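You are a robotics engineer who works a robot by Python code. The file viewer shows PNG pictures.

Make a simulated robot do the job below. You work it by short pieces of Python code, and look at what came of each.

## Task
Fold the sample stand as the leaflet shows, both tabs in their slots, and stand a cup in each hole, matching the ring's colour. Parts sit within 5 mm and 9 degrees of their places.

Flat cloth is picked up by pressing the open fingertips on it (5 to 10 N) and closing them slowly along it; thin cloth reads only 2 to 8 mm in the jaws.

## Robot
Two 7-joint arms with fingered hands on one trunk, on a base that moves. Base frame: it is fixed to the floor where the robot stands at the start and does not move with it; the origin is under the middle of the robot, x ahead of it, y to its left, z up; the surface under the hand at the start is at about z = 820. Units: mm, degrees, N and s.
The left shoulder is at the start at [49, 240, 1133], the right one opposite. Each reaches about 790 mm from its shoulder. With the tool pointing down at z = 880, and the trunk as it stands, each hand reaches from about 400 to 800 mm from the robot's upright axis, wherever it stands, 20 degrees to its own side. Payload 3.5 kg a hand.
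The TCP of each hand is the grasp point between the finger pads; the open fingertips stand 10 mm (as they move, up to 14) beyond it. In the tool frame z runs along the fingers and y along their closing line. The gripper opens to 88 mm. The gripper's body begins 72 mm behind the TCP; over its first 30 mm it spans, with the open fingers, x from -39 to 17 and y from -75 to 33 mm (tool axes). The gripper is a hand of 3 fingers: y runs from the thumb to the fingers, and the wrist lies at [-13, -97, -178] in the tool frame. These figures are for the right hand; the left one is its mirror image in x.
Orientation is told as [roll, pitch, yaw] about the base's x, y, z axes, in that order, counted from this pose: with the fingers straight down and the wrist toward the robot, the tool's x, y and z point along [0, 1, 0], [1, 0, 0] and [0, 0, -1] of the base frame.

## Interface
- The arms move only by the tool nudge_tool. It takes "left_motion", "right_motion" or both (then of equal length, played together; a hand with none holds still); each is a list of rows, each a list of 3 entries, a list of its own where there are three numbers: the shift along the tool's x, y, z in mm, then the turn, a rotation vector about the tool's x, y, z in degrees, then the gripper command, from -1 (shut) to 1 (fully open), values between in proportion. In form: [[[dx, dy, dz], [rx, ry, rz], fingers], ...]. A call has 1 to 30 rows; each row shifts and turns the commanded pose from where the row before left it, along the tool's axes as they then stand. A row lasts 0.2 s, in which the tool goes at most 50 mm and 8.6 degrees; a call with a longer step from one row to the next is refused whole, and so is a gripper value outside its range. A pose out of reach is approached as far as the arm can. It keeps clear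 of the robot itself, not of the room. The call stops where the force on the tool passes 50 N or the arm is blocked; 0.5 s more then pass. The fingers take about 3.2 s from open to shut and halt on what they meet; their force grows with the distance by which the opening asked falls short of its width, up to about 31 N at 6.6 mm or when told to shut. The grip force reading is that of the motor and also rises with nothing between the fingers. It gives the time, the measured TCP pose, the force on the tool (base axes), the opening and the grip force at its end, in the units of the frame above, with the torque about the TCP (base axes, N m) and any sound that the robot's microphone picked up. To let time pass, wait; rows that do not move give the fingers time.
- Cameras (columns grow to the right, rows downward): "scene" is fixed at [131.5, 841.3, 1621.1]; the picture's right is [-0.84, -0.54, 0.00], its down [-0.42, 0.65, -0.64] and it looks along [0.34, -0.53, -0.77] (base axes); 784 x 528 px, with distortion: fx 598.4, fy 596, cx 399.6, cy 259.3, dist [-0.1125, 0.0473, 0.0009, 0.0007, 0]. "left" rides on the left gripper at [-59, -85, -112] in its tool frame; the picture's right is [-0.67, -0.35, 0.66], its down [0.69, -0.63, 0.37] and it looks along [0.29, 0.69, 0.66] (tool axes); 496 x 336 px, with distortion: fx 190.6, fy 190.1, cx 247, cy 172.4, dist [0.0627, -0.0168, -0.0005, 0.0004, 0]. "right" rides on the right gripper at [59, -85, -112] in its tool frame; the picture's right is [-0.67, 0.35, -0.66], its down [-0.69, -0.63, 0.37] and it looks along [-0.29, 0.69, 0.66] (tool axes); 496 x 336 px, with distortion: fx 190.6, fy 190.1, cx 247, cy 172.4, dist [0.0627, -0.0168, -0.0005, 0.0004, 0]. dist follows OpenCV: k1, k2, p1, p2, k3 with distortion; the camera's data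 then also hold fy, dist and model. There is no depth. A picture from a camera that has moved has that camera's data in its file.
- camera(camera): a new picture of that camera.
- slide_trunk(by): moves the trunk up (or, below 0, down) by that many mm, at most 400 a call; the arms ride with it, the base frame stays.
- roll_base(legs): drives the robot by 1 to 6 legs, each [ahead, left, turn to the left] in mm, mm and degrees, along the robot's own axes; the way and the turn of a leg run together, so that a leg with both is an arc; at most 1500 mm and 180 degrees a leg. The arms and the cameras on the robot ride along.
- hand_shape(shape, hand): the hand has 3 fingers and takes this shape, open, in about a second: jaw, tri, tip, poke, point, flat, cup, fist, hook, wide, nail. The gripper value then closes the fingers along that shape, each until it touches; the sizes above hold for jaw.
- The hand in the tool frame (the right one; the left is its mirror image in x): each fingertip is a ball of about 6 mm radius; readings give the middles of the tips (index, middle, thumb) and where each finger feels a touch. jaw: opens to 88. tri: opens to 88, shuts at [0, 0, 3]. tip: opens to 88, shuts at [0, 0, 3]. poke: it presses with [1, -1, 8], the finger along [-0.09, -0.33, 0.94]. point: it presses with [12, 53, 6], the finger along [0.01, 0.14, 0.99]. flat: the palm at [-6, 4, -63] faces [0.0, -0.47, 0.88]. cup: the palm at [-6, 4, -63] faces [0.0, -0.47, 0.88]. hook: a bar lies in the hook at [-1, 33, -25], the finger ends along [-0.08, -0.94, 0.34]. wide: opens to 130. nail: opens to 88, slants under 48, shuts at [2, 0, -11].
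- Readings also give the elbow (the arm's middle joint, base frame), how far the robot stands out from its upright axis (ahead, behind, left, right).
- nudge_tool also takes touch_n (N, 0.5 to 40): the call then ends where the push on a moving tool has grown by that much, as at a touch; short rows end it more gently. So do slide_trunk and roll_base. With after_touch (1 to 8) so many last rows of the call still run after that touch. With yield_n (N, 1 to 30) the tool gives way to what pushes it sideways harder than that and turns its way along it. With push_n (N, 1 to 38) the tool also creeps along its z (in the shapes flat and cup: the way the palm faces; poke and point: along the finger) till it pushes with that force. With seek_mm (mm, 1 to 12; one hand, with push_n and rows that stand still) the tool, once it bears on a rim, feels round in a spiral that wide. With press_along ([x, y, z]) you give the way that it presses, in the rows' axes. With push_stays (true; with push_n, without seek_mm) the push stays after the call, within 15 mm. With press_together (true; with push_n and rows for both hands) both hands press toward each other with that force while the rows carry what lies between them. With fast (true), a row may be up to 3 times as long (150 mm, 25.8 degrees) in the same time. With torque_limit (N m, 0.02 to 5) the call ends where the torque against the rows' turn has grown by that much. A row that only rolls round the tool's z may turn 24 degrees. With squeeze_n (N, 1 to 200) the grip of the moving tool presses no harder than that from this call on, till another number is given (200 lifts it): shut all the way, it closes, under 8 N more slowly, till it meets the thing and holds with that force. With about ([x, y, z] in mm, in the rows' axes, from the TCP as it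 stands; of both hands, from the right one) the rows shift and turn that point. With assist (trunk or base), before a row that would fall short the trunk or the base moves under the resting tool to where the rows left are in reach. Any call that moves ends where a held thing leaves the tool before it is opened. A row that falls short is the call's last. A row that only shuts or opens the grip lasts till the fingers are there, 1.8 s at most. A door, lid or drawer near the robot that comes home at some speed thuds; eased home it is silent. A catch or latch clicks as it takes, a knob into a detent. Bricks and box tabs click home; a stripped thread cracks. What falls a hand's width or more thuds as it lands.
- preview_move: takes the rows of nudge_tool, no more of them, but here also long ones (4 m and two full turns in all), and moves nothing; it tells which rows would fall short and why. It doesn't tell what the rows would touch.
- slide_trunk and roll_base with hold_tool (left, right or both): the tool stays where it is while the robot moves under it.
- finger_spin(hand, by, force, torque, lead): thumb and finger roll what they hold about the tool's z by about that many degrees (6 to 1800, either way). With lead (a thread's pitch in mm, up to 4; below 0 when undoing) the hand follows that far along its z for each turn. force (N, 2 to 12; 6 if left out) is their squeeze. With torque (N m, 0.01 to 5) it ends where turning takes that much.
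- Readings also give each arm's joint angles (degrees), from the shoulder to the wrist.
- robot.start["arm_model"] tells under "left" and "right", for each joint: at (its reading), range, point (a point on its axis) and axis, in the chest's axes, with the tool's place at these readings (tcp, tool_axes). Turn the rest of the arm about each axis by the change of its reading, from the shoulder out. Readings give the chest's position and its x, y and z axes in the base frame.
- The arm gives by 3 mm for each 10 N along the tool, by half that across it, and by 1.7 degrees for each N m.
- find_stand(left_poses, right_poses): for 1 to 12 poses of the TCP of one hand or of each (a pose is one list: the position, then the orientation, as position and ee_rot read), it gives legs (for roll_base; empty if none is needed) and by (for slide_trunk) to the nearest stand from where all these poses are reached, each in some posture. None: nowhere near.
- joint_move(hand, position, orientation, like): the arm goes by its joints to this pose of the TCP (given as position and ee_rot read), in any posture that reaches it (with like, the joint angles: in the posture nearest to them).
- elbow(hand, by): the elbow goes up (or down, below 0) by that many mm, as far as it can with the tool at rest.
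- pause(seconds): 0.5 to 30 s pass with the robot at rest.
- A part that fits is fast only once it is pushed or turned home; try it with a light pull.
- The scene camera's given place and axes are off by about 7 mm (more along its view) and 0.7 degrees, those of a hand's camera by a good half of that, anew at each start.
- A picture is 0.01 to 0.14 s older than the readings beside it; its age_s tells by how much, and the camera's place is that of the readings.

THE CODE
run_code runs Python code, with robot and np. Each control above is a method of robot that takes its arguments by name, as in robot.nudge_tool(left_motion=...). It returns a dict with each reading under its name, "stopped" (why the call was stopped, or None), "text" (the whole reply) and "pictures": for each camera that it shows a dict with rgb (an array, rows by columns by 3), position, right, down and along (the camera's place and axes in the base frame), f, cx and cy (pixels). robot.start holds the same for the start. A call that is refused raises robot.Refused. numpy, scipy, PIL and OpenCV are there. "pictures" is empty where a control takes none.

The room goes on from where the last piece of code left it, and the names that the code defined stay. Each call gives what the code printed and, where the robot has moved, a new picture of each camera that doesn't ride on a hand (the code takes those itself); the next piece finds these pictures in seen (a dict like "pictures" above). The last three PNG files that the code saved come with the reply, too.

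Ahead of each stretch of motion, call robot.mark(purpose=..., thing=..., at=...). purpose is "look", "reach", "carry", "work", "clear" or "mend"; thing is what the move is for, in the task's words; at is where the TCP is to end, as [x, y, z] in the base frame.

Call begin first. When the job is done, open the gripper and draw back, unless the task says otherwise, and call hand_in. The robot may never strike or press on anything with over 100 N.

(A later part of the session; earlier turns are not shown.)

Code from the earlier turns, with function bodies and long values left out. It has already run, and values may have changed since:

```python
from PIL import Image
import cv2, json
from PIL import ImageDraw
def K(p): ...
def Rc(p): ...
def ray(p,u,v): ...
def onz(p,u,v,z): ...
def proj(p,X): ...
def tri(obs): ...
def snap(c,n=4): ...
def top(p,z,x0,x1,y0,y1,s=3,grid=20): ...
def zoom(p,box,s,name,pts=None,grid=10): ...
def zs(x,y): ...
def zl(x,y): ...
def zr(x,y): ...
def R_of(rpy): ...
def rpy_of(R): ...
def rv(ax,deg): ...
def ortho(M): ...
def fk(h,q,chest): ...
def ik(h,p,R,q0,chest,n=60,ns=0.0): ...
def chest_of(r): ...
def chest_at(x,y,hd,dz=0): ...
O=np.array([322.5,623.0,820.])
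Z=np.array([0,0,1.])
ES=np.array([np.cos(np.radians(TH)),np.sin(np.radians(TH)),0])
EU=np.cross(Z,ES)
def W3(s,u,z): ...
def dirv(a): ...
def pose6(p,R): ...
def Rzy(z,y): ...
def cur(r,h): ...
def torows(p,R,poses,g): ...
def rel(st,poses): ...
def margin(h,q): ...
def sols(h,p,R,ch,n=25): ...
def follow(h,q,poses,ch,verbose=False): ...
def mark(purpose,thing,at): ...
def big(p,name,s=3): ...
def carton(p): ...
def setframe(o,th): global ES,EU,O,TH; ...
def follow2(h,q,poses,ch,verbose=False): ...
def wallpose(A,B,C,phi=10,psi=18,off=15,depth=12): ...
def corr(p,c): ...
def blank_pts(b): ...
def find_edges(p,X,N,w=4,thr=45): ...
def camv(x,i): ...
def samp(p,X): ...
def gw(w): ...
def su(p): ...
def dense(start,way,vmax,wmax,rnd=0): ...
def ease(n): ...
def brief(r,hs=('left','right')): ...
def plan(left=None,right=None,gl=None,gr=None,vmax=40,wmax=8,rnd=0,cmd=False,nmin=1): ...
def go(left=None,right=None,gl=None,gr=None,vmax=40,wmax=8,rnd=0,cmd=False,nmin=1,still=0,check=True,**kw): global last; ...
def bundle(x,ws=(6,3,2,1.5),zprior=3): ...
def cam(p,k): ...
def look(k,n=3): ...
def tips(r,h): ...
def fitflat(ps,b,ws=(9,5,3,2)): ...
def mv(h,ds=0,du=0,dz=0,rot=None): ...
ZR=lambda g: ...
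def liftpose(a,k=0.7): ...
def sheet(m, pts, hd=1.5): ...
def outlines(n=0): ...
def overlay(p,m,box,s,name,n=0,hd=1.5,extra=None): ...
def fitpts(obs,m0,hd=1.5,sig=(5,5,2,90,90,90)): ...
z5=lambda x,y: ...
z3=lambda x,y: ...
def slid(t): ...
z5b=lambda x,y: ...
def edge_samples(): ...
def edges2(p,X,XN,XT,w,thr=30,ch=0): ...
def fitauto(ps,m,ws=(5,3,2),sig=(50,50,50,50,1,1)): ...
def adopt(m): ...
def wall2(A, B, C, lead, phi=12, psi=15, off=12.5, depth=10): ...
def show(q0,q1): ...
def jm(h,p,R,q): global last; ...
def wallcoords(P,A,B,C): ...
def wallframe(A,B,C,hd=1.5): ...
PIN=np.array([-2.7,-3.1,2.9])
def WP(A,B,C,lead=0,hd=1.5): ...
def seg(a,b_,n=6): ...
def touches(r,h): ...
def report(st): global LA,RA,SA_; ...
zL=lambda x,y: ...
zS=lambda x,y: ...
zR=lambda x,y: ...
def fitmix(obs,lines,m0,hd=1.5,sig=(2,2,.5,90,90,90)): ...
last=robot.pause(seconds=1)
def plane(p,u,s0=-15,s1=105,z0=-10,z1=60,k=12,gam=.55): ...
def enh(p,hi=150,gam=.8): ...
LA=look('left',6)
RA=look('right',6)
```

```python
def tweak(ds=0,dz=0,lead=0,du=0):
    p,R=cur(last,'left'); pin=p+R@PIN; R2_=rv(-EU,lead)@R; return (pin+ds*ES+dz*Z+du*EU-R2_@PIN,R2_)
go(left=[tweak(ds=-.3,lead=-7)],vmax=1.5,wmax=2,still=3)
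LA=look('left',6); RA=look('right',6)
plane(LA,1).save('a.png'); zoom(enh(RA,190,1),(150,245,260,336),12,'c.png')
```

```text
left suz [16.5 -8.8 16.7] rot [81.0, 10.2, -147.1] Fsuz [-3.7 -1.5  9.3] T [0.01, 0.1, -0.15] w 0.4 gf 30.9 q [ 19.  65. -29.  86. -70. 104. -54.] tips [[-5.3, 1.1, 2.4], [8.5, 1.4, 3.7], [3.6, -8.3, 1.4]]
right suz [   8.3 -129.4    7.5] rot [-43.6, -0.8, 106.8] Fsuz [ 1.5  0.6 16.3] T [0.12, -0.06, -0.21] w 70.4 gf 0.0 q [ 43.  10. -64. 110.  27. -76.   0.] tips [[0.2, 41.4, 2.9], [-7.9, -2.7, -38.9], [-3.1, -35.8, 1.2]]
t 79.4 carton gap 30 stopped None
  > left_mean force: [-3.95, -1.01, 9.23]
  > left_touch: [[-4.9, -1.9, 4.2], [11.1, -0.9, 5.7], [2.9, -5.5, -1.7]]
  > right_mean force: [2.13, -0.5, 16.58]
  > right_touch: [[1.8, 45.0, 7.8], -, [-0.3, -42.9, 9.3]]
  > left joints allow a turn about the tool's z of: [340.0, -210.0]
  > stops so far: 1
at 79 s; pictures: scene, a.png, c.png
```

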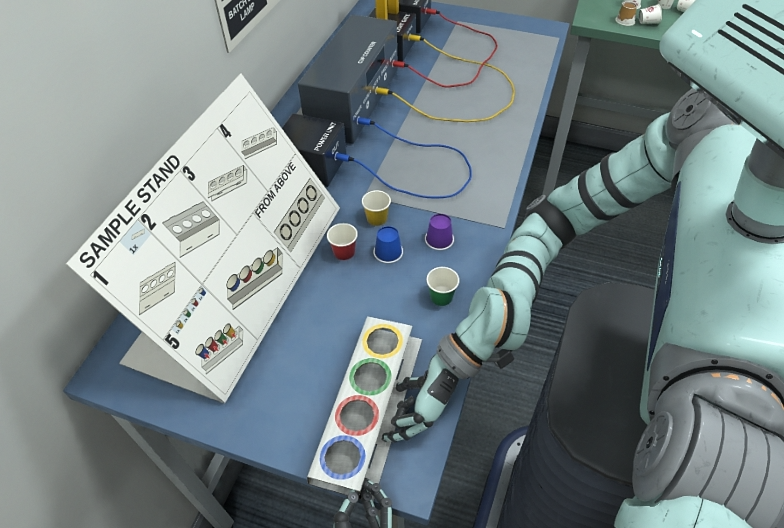

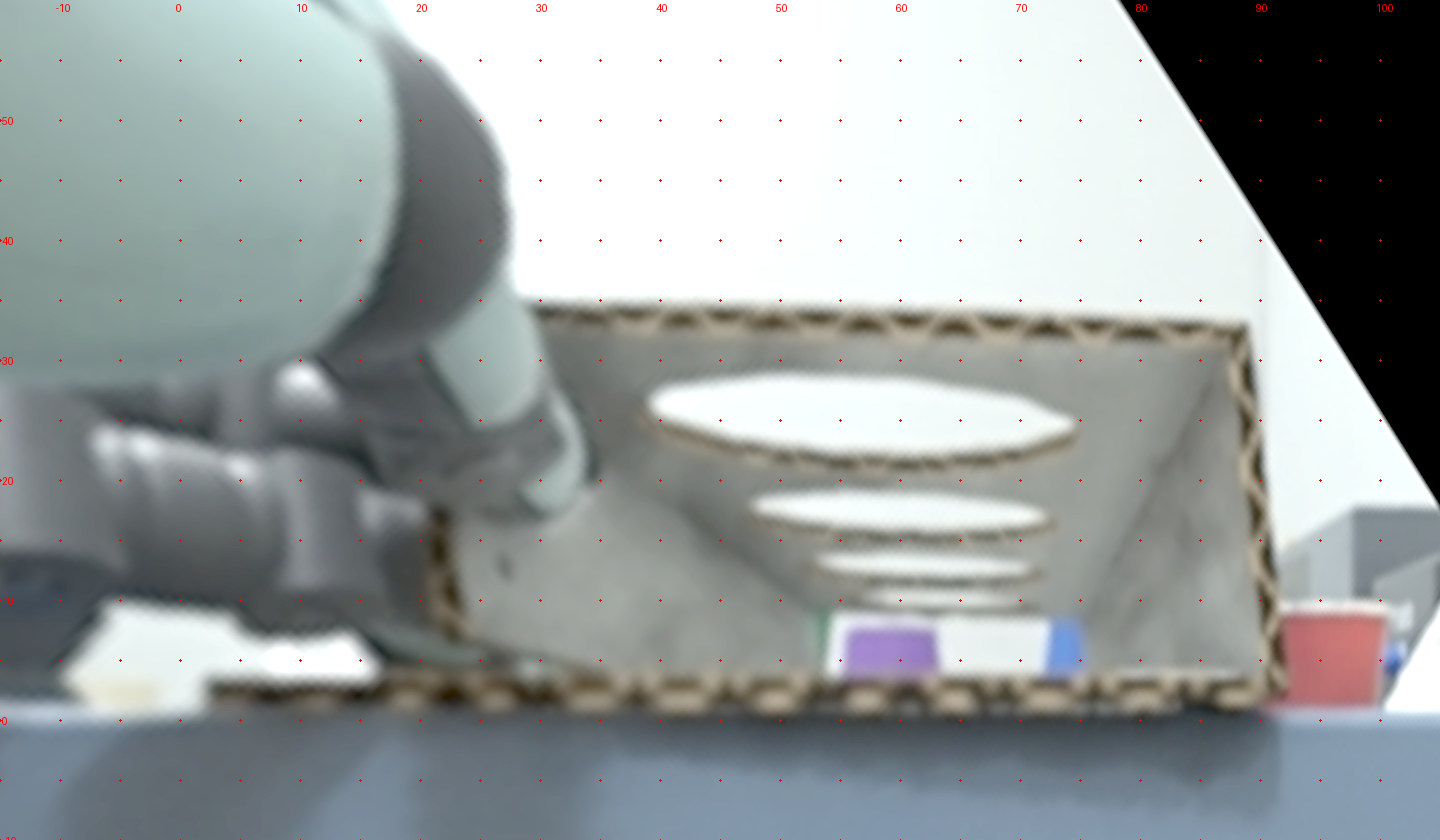

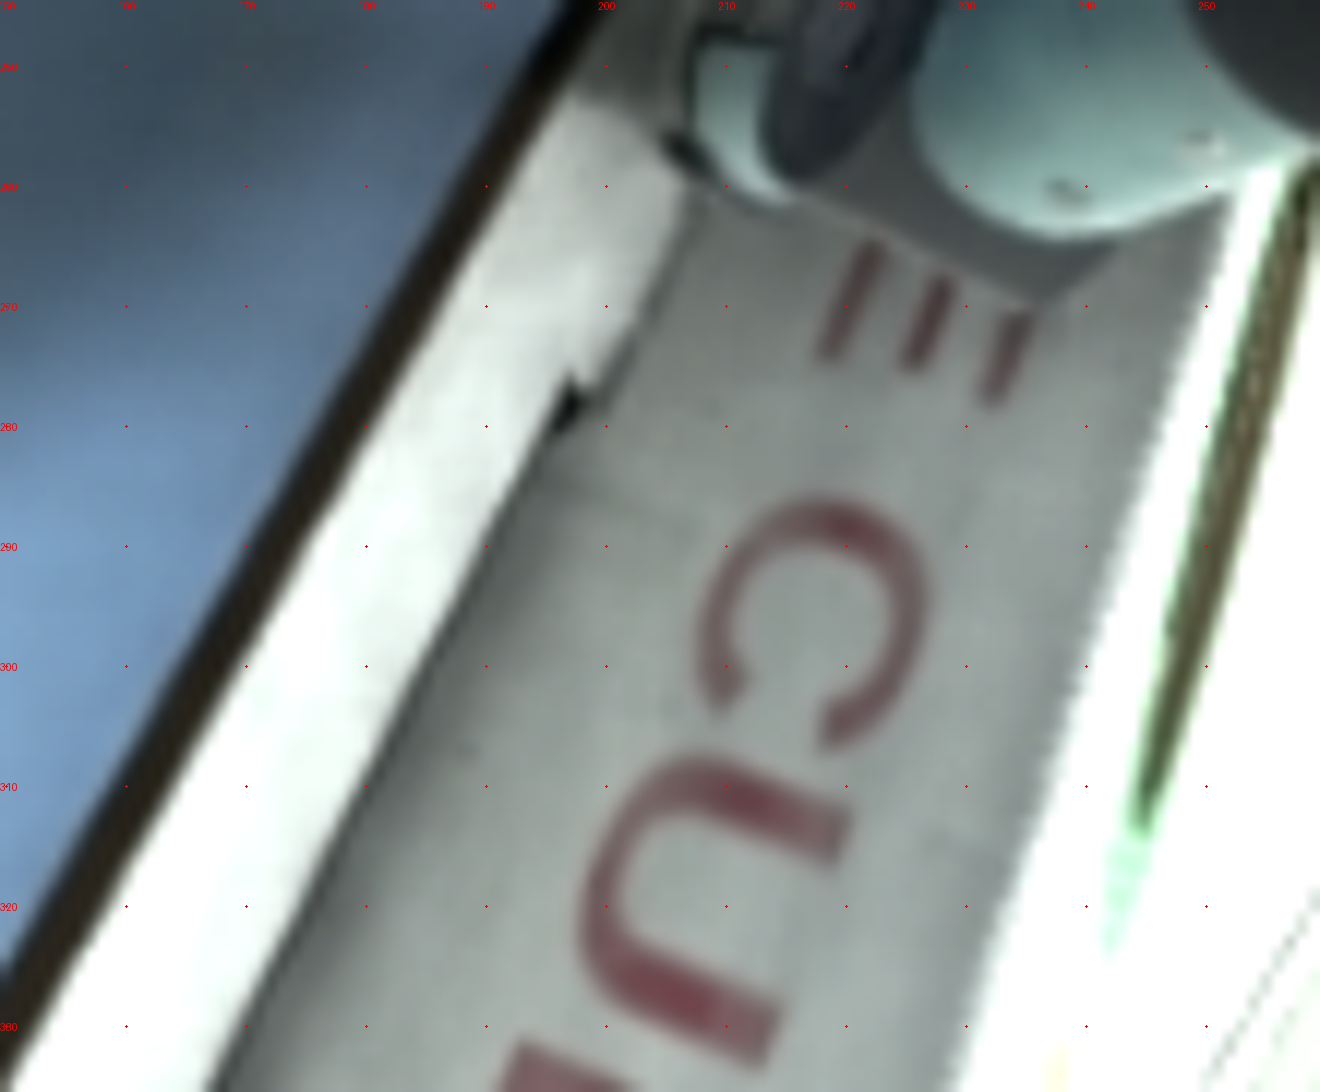

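```python
go(left=[tweak(ds=-1.5,dz=2.0,lead=-5)],vmax=1.0,wmax=2,still=4)
LA=look('left',6); RA=look('right',6); SA_=look('scene',6)
plane(LA,1).save('a.png'); zoom(enh(RA,190,1),(150,245,260,336),12,'c.png'); zoom(enh(SA_,220,1),(340,340,430,510),8,'b.png')
```

```text
left suz [16.5 -8.6 20.7] rot [79.7, 5.5, -147.3] Fsuz [ 1.5 -0.5  3.8] T [0.04, 0.06, -0.2] w 0.4 gf 31.1 q [ 20.  65. -30.  86. -69. 106. -51.] tips [[-5.1, 0.0, 3.6], [10.2, 2.2, 2.1], [2.1, -9.0, 2.2]]
right suz [   8.5 -129.4    7.3] rot [-43.6, -0.8, 106.8] Fsuz [ 0.9 -0.3 16.5] T [0.25, -0.04, -0.07] w 70.2 gf 0.0 q [ 43.  10. -64. 110.  27. -76.   0.] tips [[0.2, 40.8, 1.8], [-7.9, -2.7, -38.9], [-3.1, -35.8, 1.2]]
t 81.1 carton gap 29 stopped None
  > left_mean force: [0.96, 0.36, 3.46]
  > left_touch: [[-4.6, -1.3, 4.1], [11.4, -1.6, 6.7], [2.5, -5.8, -1.9]]
  > right_mean force: [1.12, -0.28, 16.22]
  > right_touch: [[2.5, 45.8, 7.9], -, [-0.7, -42.2, 9.0]]
  > left joints allow a turn about the tool's z of: [350.0, -250.0]
  > stops so far: 1
at 81 s; pictures: scene, a.png, c.png, b.png
```

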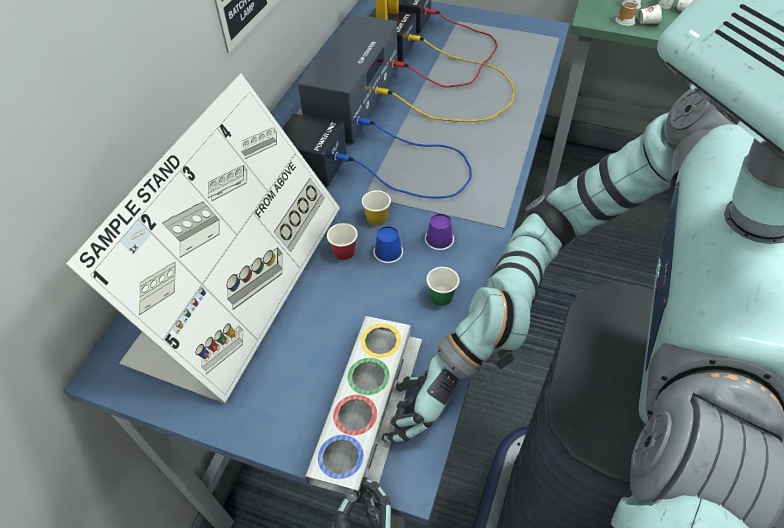

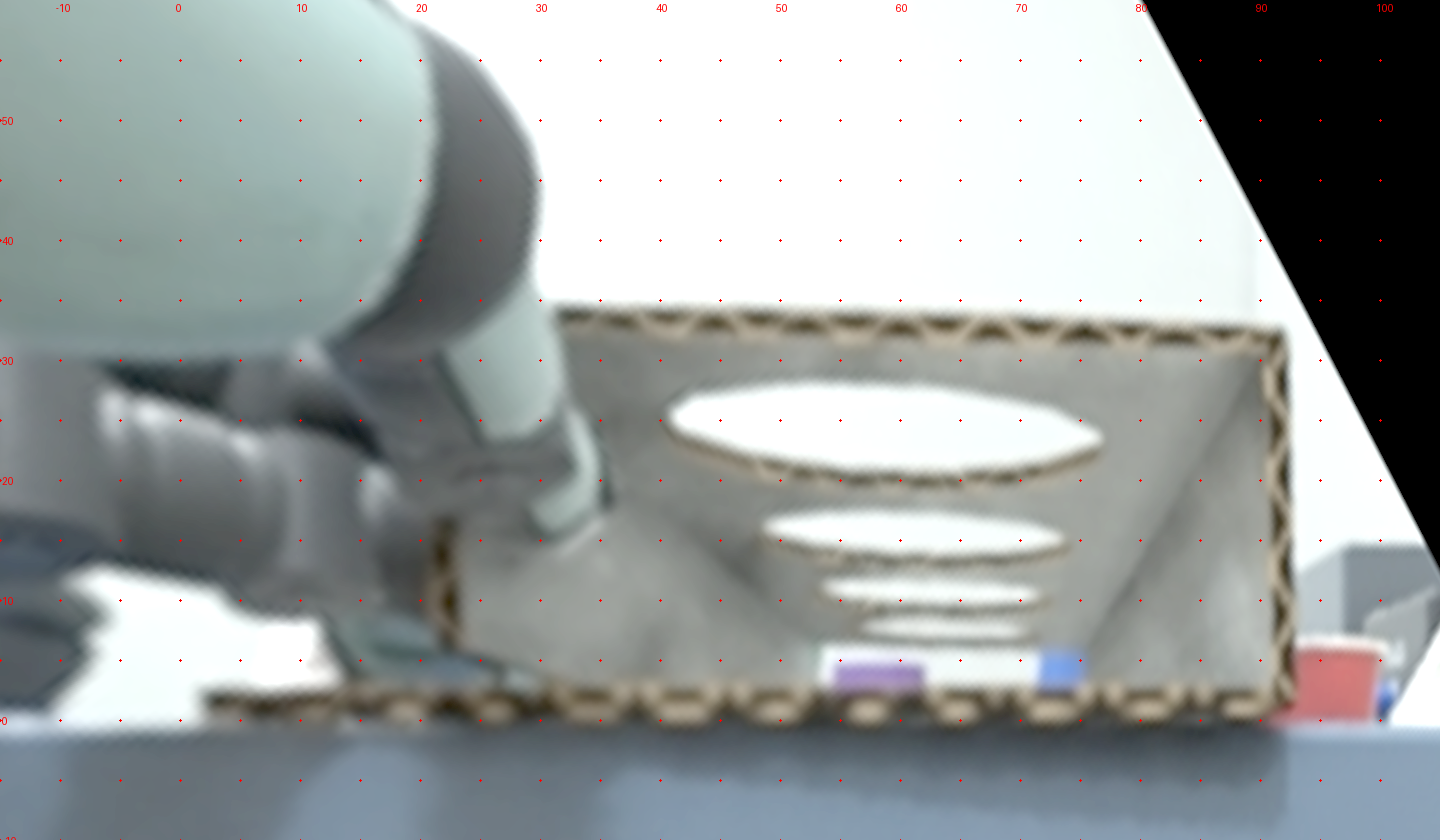

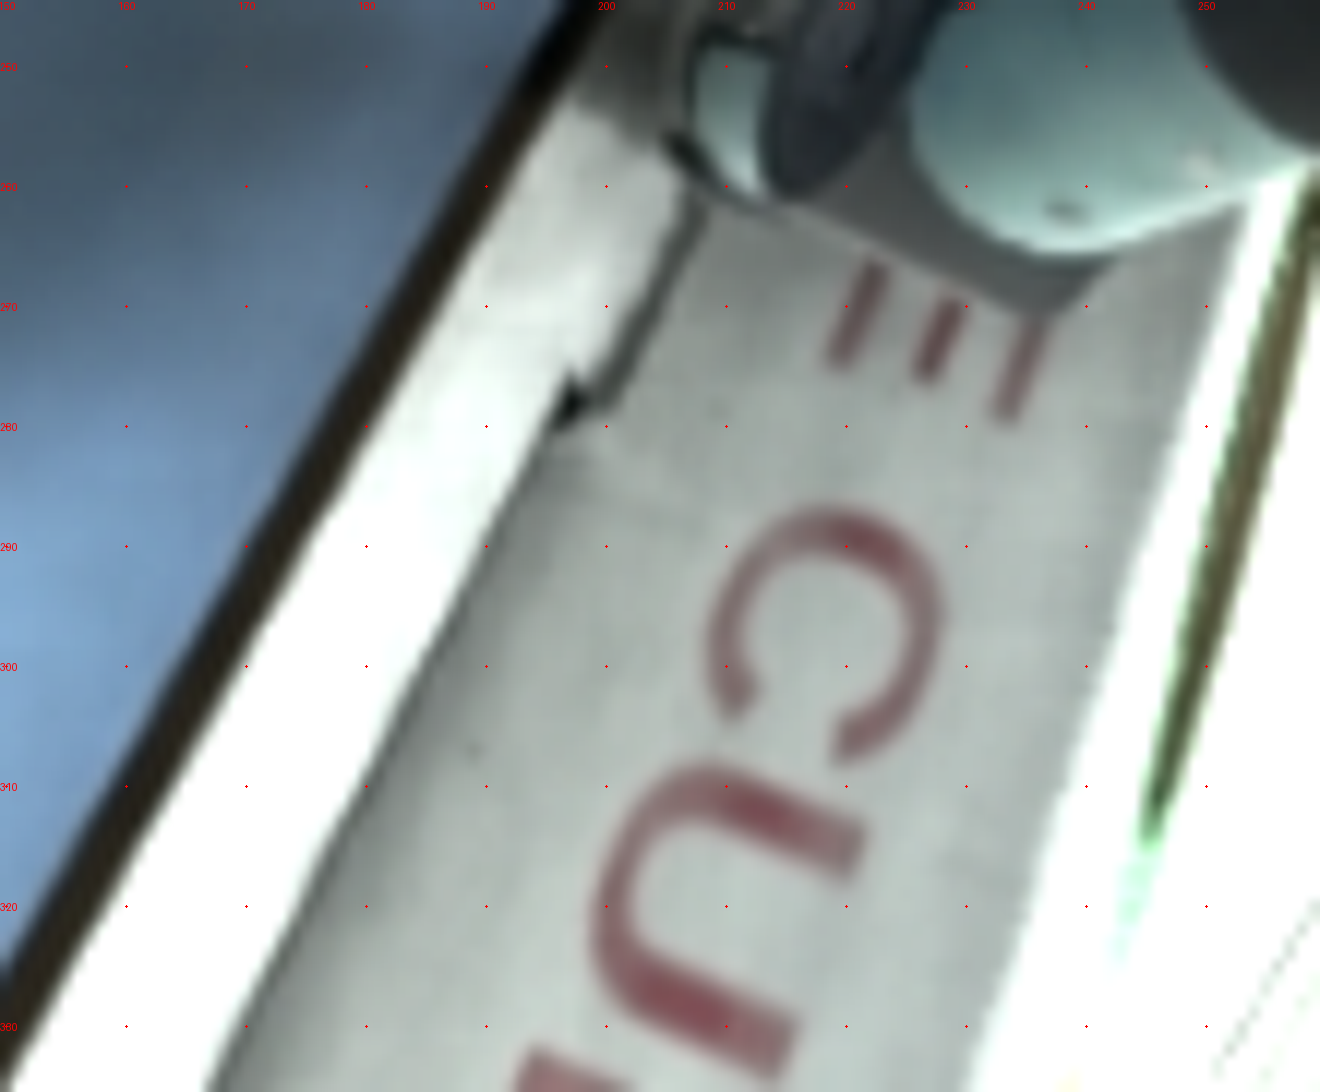

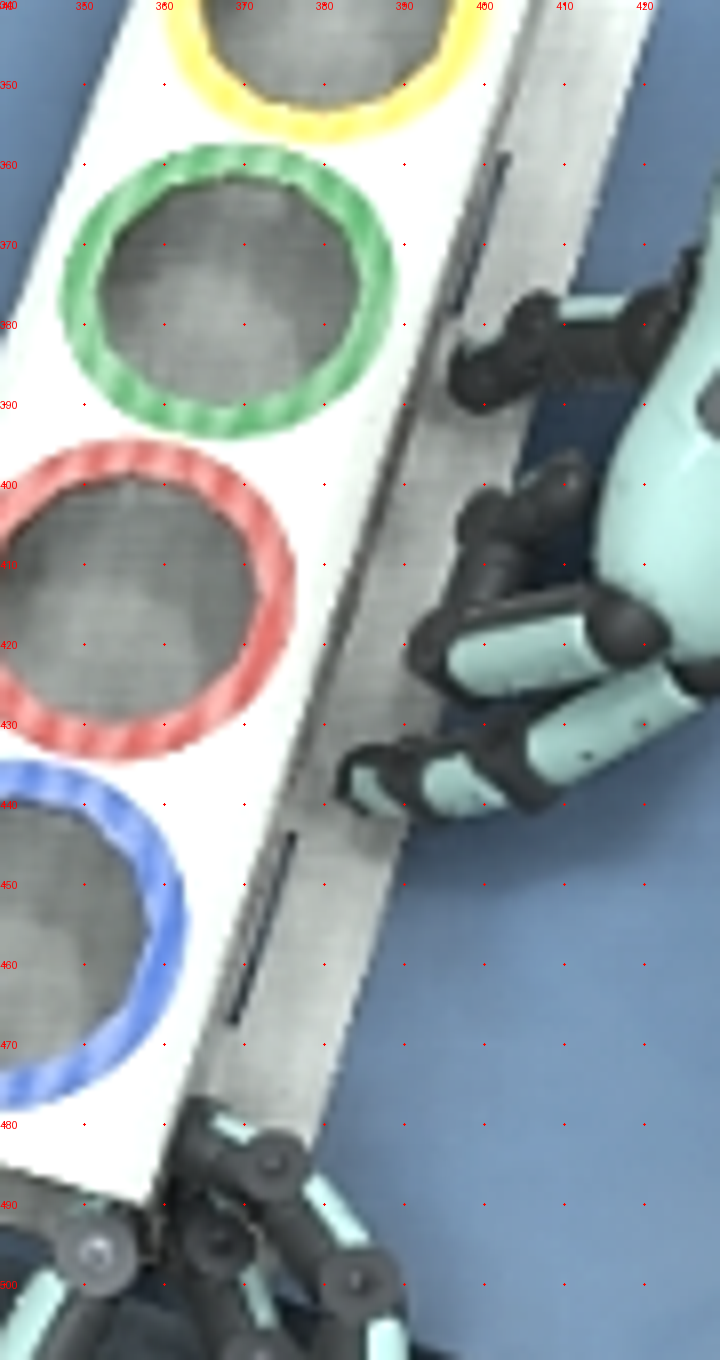

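```python
go(left=[tweak(ds=-1.3,dz=0.3,lead=-2)],vmax=.6,wmax=1,still=4)
LA=look('left',6); RA=look('right',6); SA_=look('scene',6)
plane(LA,1).save('a.png'); zoom(enh(RA,190,1),(150,245,260,336),12,'c.png'); zoom(enh(SA_,220,1),(340,340,430,510),8,'b.png')
```

```text
left suz [ 15.6 -10.1  19.4] rot [79.0, 3.5, -147.5] Fsuz [2.4 0.1 1.9] T [0.04, 0.0, -0.17] w 0.4 gf 30.8 q [ 21.  65. -31.  85. -69. 107. -50.] tips [[-4.6, 1.0, 2.7], [10.2, 2.2, 2.1], [0.7, -9.5, 1.6]]
right suz [   8.1 -129.3    7.4] rot [-43.6, -0.8, 106.8] Fsuz [ 0.1 -0.4 16.9] T [0.18, -0.02, -0.13] w 70.3 gf 0.1 q [ 43.  10. -64. 110.  27. -76.   0.] tips [[0.2, 40.8, 1.8], [-7.9, -2.7, -38.9], [-3.1, -35.8, 1.2]]
t 82.8 carton gap 31 stopped None
  > left_mean force: [2.68, 0.47, 0.71]
  > left_touch: [[-5.1, -2.5, 3.7], [11.5, -1.6, 4.8], [0.9, -6.0, -1.3]]
  > right_mean force: [0.21, -0.93, 16.39]
  > right_touch: [[2.7, 45.1, 7.8], -, [-0.2, -42.0, 9.7]]
  > left joints allow a turn about the tool's z of: [350.0, -200.0]
  > heard: click, click
  > stops so far: 1
at 83 s; pictures: scene, a.png, c.png, b.png
```

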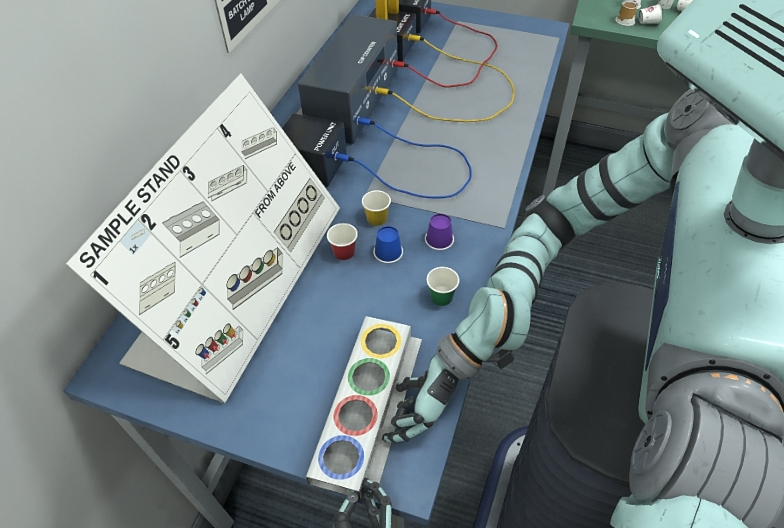

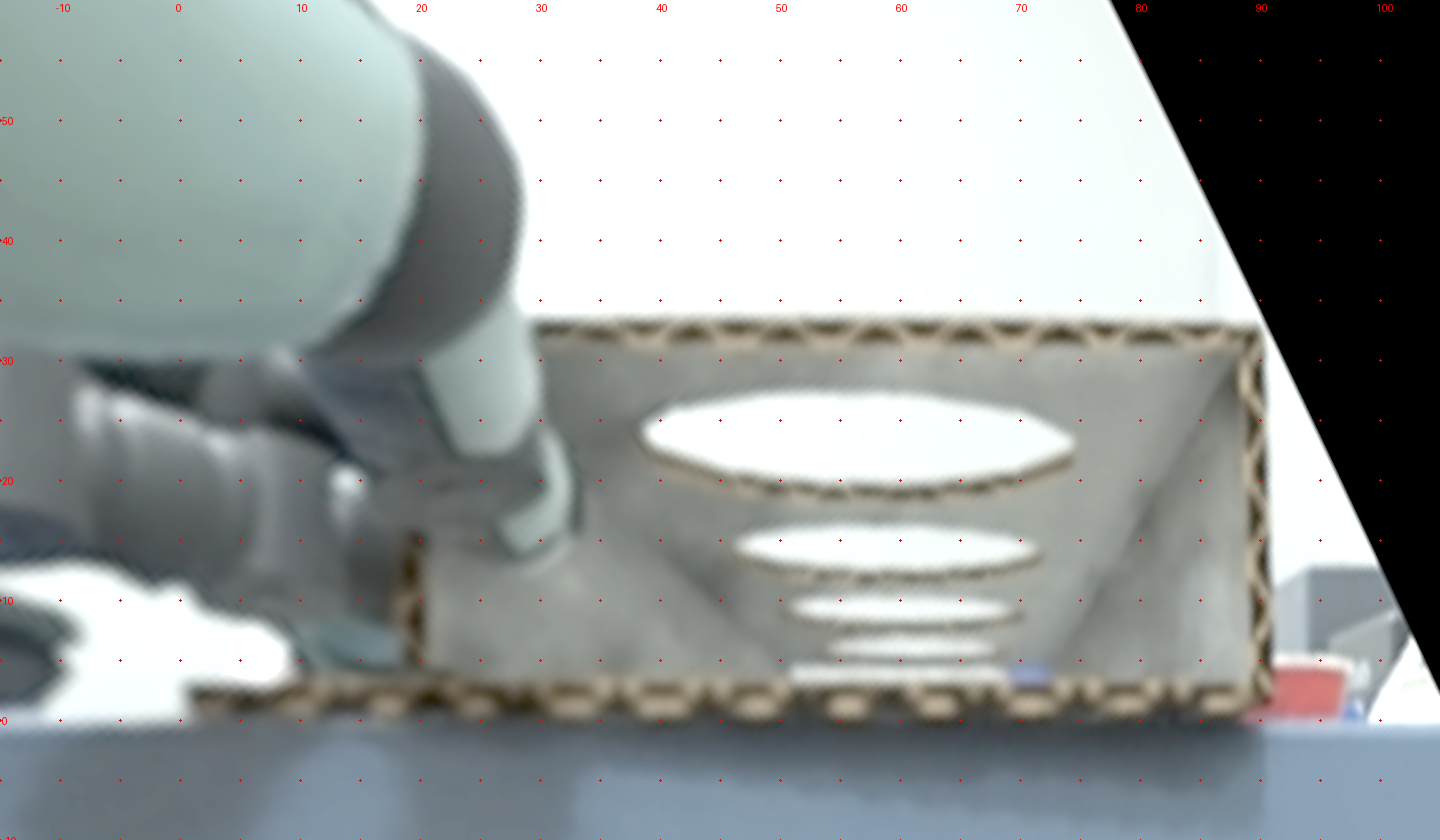

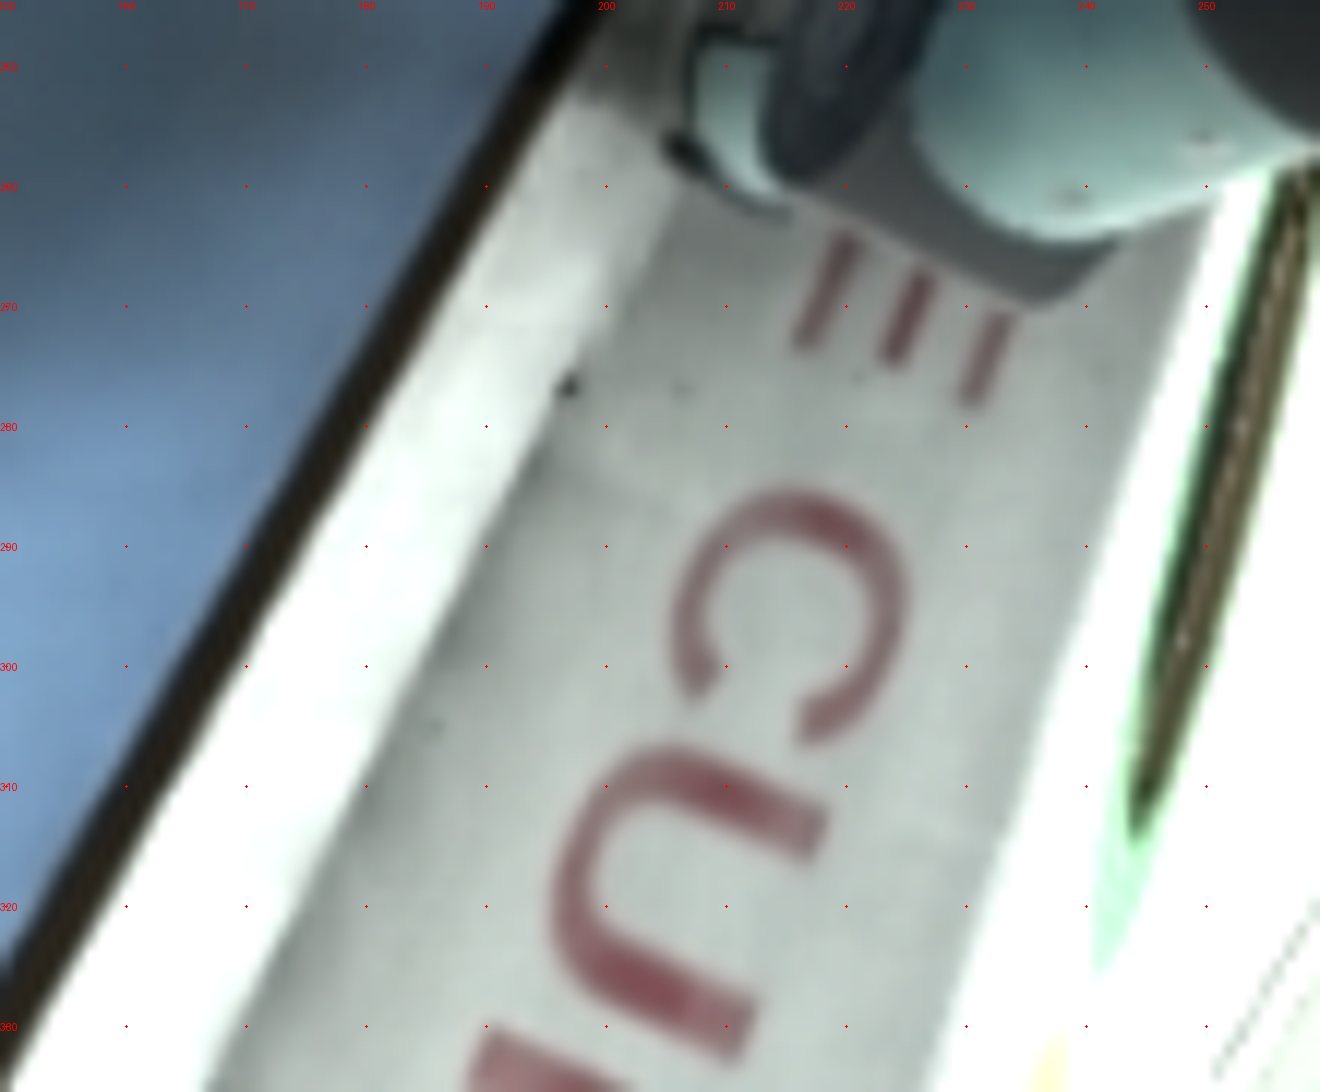

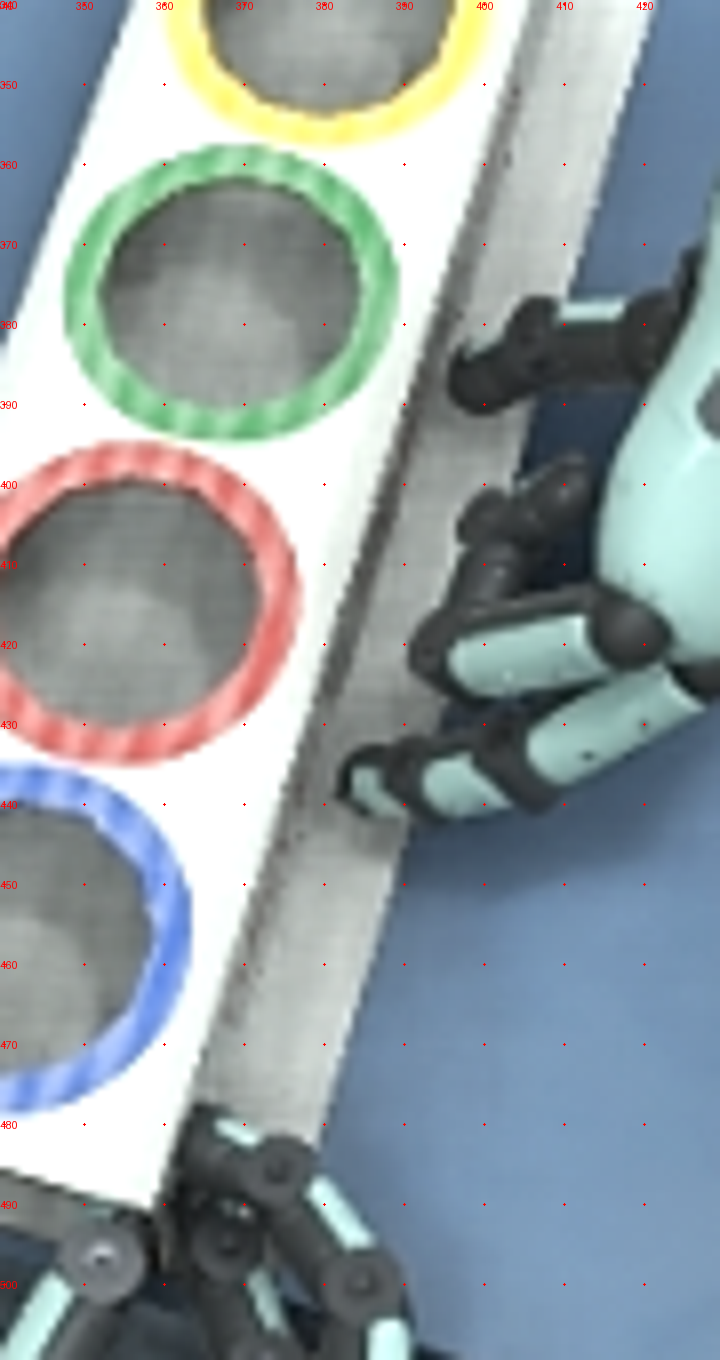

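```python
go(left=[tweak(dz=-1.5,ds=.3)],vmax=1,still=2)
LB=look('left',4)
go(left=[tweak(dz=3.3)],vmax=1,still=3)
LA=look('left',6); RA=look('right',6)
plane(LB,0,z1=45).save('b.png'); plane(LA,0,z1=45).save('a.png'); zoom(enh(RA,190,1),(150,245,260,336),8,'c.png')
```

```text
left suz [15.2 -9.1 18.2] rot [79.0, 3.5, -147.4] Fsuz [0.8 0.8 4. ] T [0.04, -0.05, -0.19] w 0.4 gf 31.5 q [ 21.  65. -31.  85. -69. 107. -50.] tips [[-5.1, 0.4, 3.1], [9.0, 2.3, 0.5], [0.0, -8.9, 1.6]]
right suz [   8.2 -129.2    7.3] rot [-43.6, -0.8, 107.0] Fsuz [ 1.  -1.2 16.1] T [0.3, 0.05, -0.04] w 70.3 gf 0.0 q [ 43.  10. -64. 110.  27. -76.   0.] tips [[0.2, 40.8, 1.8], [-7.9, -2.7, -38.9], [-3.1, -35.8, 1.2]]
t 83.9 carton gap 31 stopped None
  > left_mean force: [0.73, 1.17, 2.42]
  > left_touch: [[-4.2, -1.6, 3.3], [12.0, -0.8, 6.1], [0.2, -7.1, -0.9]]
  > right_mean force: [1.3, -1.27, 16.86]
  > right_touch: [[1.4, 44.4, 7.4], -, [0.1, -41.8, 8.9]]
  > left joints allow a turn about the tool's z of: [350.0, -200.0]
  > stops so far: 1
left suz [15.5 -7.9 19.6] rot [79.0, 3.5, -147.4] Fsuz [ 2.3  0.7 -1.1] T [0.04, 0.02, -0.14] w 0.4 gf 30.7 q [ 20.  65. -30.  85. -69. 107. -49.] tips [[-5.1, 0.3, 2.9], [8.0, 1.0, 0.8], [0.0, -8.9, 1.6]]
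right suz [   8.1 -129.3    7.4] rot [-43.5, -0.7, 106.9] Fsuz [ 0.2 -1.2 16.5] T [0.17, -0.03, -0.03] w 70.4 gf 0.1 q [ 43.  10. -64. 110.  27. -76.   0.] tips [[0.2, 40.8, 1.8], [-7.9, -2.7, -38.9], [-3.1, -35.8, 1.2]]
t 85.6 carton gap 29 stopped None
  > left_mean force: [1.81, 1.08, -1.3]
  > left_touch: [[-5.6, -1.8, 3.9], [7.9, -2.4, 5.1], [-1.7, -6.1, -1.8]]
  > right_mean force: [-0.06, -0.97, 16.93]
  > right_touch: [[1.3, 44.8, 8.2], -, [0.2, -42.4, 9.7]]
  > left joints allow a turn about the tool's z of: [350.0, -200.0]
  > stops so far: 1
at 86 s; pictures: scene, b.png, a.png, c.png
```

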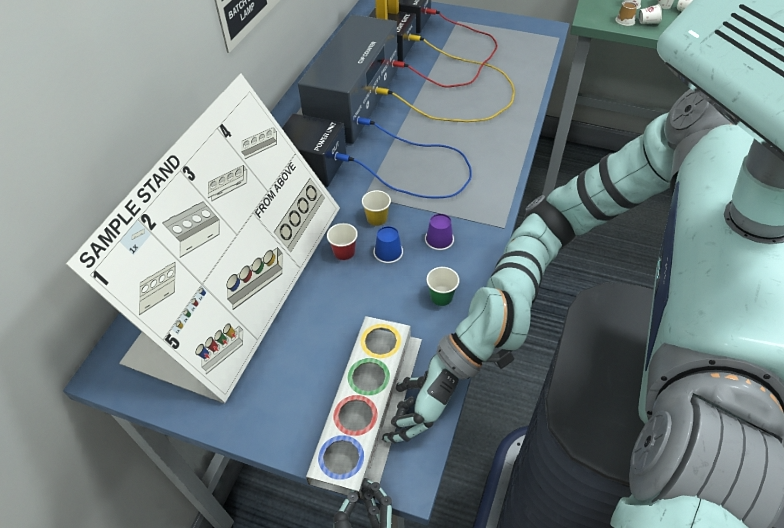

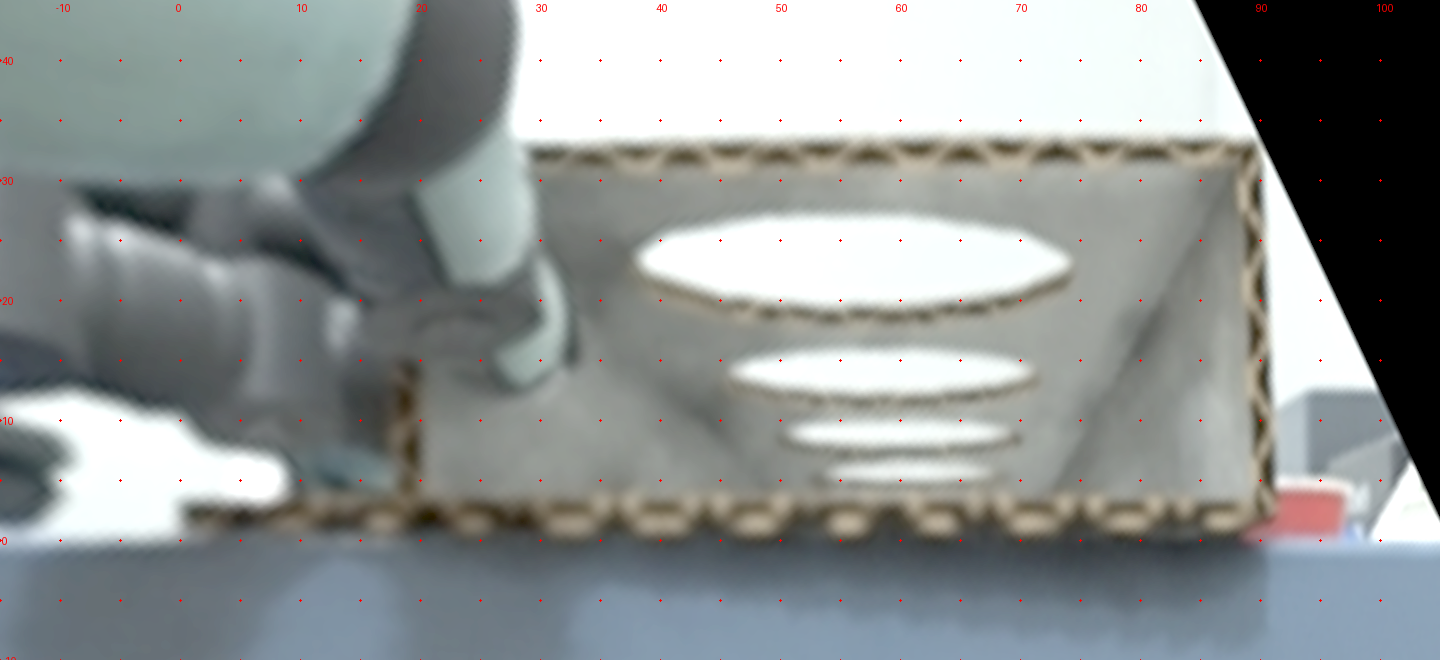

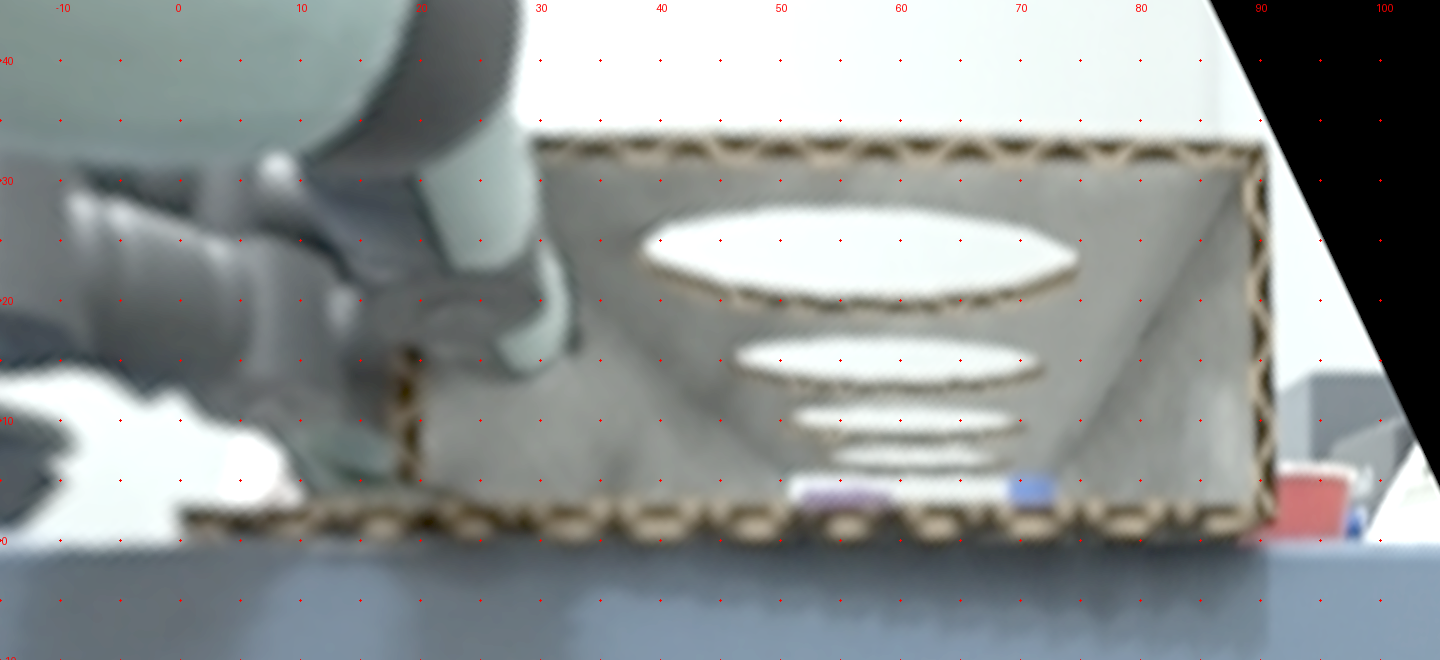

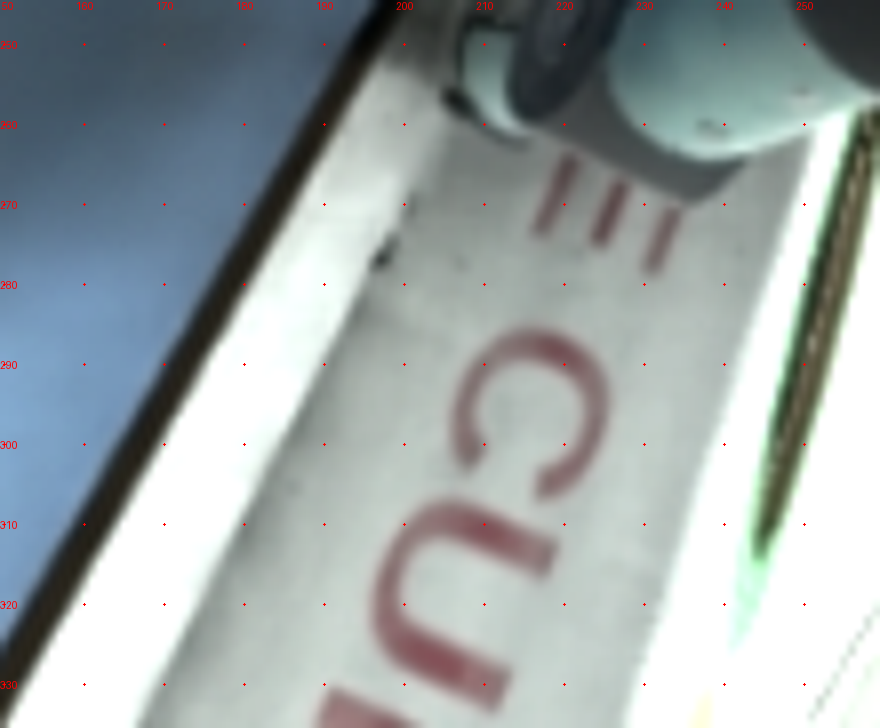

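```python
go(left=[tweak(dz=1.6)],vmax=.8,still=4)
LA=look('left',6); RA=look('right',6)
plane(LA,0,z1=45).save('a.png'); zoom(enh(RA,190,1),(150,245,260,336),8,'c.png')
```

```text
left suz [15.5 -9.3 21.8] rot [78.9, 3.3, -147.4] Fsuz [ 3.5  0.9 -1.2] T [0.01, 0.04, -0.14] w 0.4 gf 30.8 q [ 20.  65. -30.  86. -69. 107. -49.] tips [[-5.1, 0.3, 2.9], [8.8, 1.0, 1.6], [-1.3, -8.4, 1.8]]
right suz [   7.2 -129.4    9.9] rot [-43.5, -0.7, 107.0] Fsuz [-1.  -0.5 17.6] T [0.2, -0.01, 0.0] w 70.4 gf 0.0 q [ 43.  10. -64. 110.  27. -76.   0.] tips [[0.2, 40.8, 1.8], [-7.9, -2.7, -38.9], [-3.1, -35.8, 1.2]]
t 87.3 carton gap 29 stopped None
  > left_mean force: [2.26, 1.17, -1.19]
  > left_touch: [[-5.1, -1.6, 3.5], [8.5, -1.2, 4.5], [-1.0, -5.8, -0.6]]
  > right_mean force: [-0.22, -1.15, 16.98]
  > right_touch: [[1.7, 45.4, 7.7], -, [0.5, -41.4, 9.6]]
  > left joints allow a turn about the tool's z of: [350.0, -200.0]
  > stops so far: 1
at 87 s; pictures: scene, a.png, c.png
```

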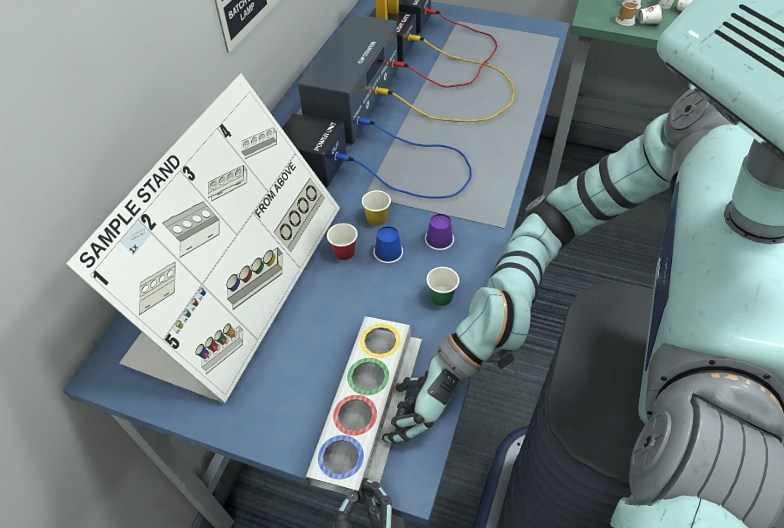

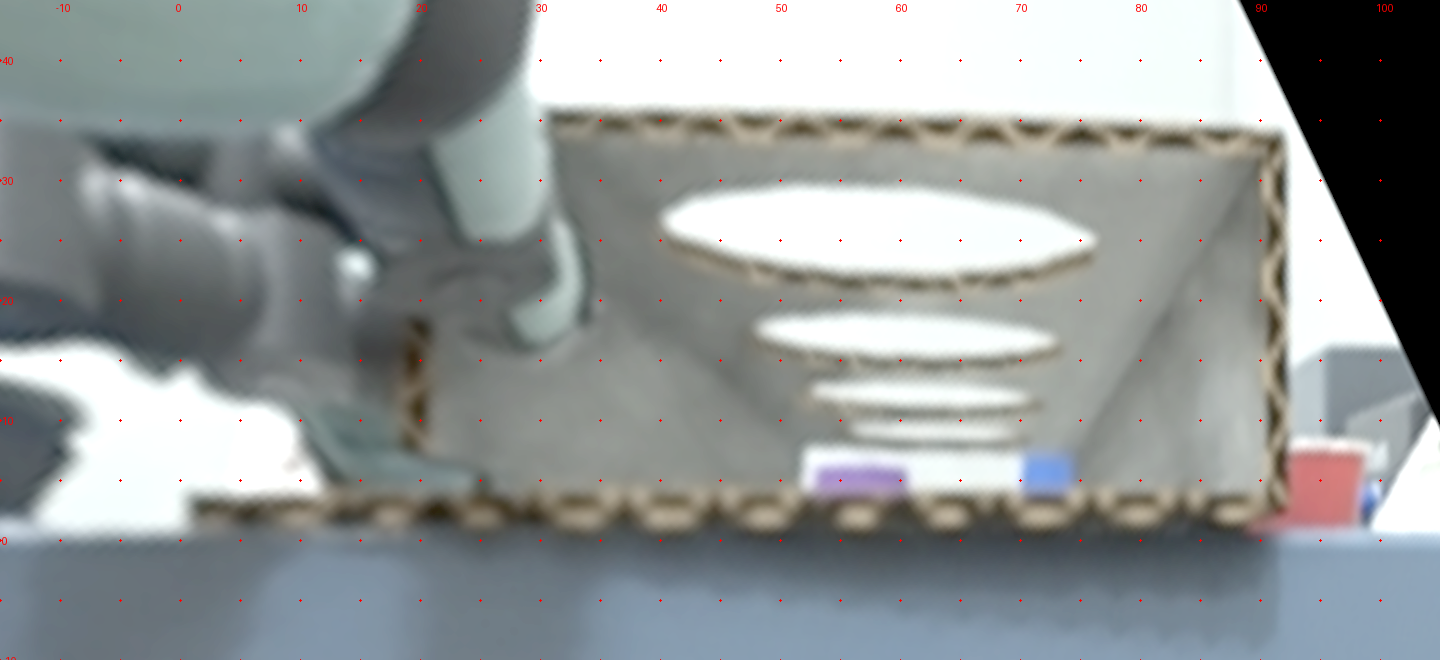

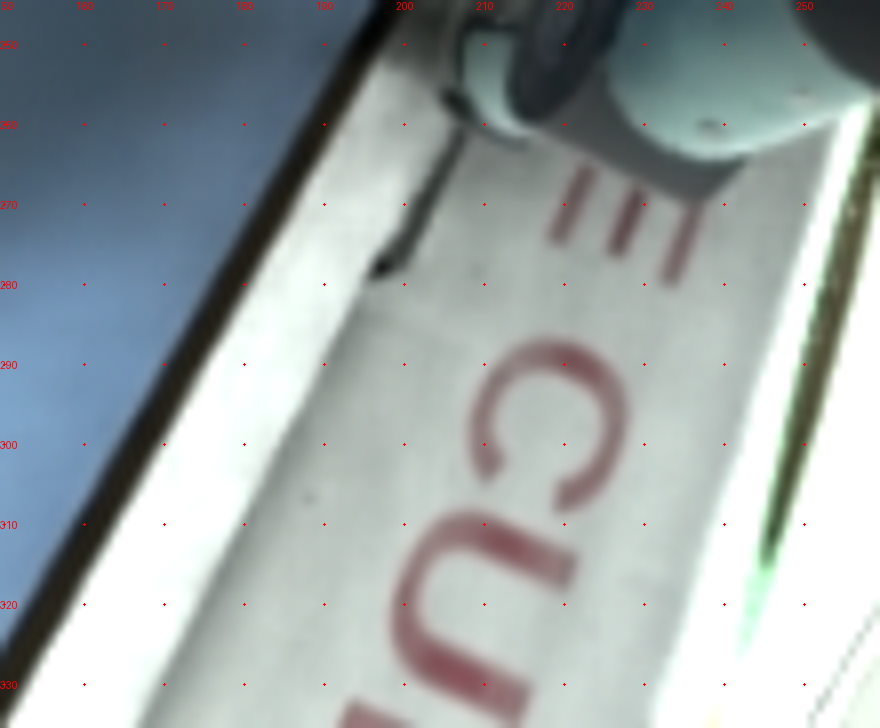

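```python
mark('mend','sample stand tabs',tweak(ds=2.1,dz=-3.4,lead=10)[0])
go(left=[tweak(ds=1.5,dz=3,lead=9),tweak(ds=6,dz=11,lead=24),tweak(ds=2.0,dz=3,lead=7)],vmax=3,wmax=5,still=4)
LA=look('left',6); RA=look('right',6)
T=np.array(last['left_ft_torque']); print('Tsuz',T@ES,T@EU,T[2])
plane(LA,0,z1=50).save('a.png'); zoom(enh(RA,190,1),(150,245,260,336),8,'c.png')
```

```text
left suz [16.4 -7.8 26.1] rot [80.8, 10.3, -147.2] Fsuz [ 0.2  1.5 -0.3] T [-0.05, 0.04, -0.28] w 0.4 gf 30.9 q [ 19.  66. -29.  88. -69. 103. -52.] tips [[-4.9, 2.1, 4.2], [8.7, -1.5, 0.5], [-2.8, -9.2, 1.2]]
right suz [   7.3 -129.4    9.9] rot [-43.6, -1.0, 107.2] Fsuz [-0.6 -1.7 17.1] T [0.32, 0.05, 0.02] w 70.4 gf 0.0 q [ 43.  10. -64. 110.  27. -75.  -0.] tips [[0.8, 41.4, 4.0], [-7.9, -2.7, -38.9], [-3.3, -38.0, 2.2]]
t 90.3 carton gap 27 stopped None
  > left_mean force: [-0.65, 1.61, 0.2]
  > left_touch: [[-6.2, -0.3, 4.3], [6.1, -3.3, 6.9], [-2.5, -7.1, -1.9]]
  > right_mean force: [0.4, -1.45, 16.52]
  > right_touch: [[2.2, 44.7, 8.1], -, [-1.2, -42.2, 8.3]]
  > left joints allow a turn about the tool's z of: [340.0, -340.0]
  > stops so far: 1
Tsuz -0.03593998623966281 0.05299355988318626 -0.28
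at 90 s; pictures: scene, a.png, c.png
```

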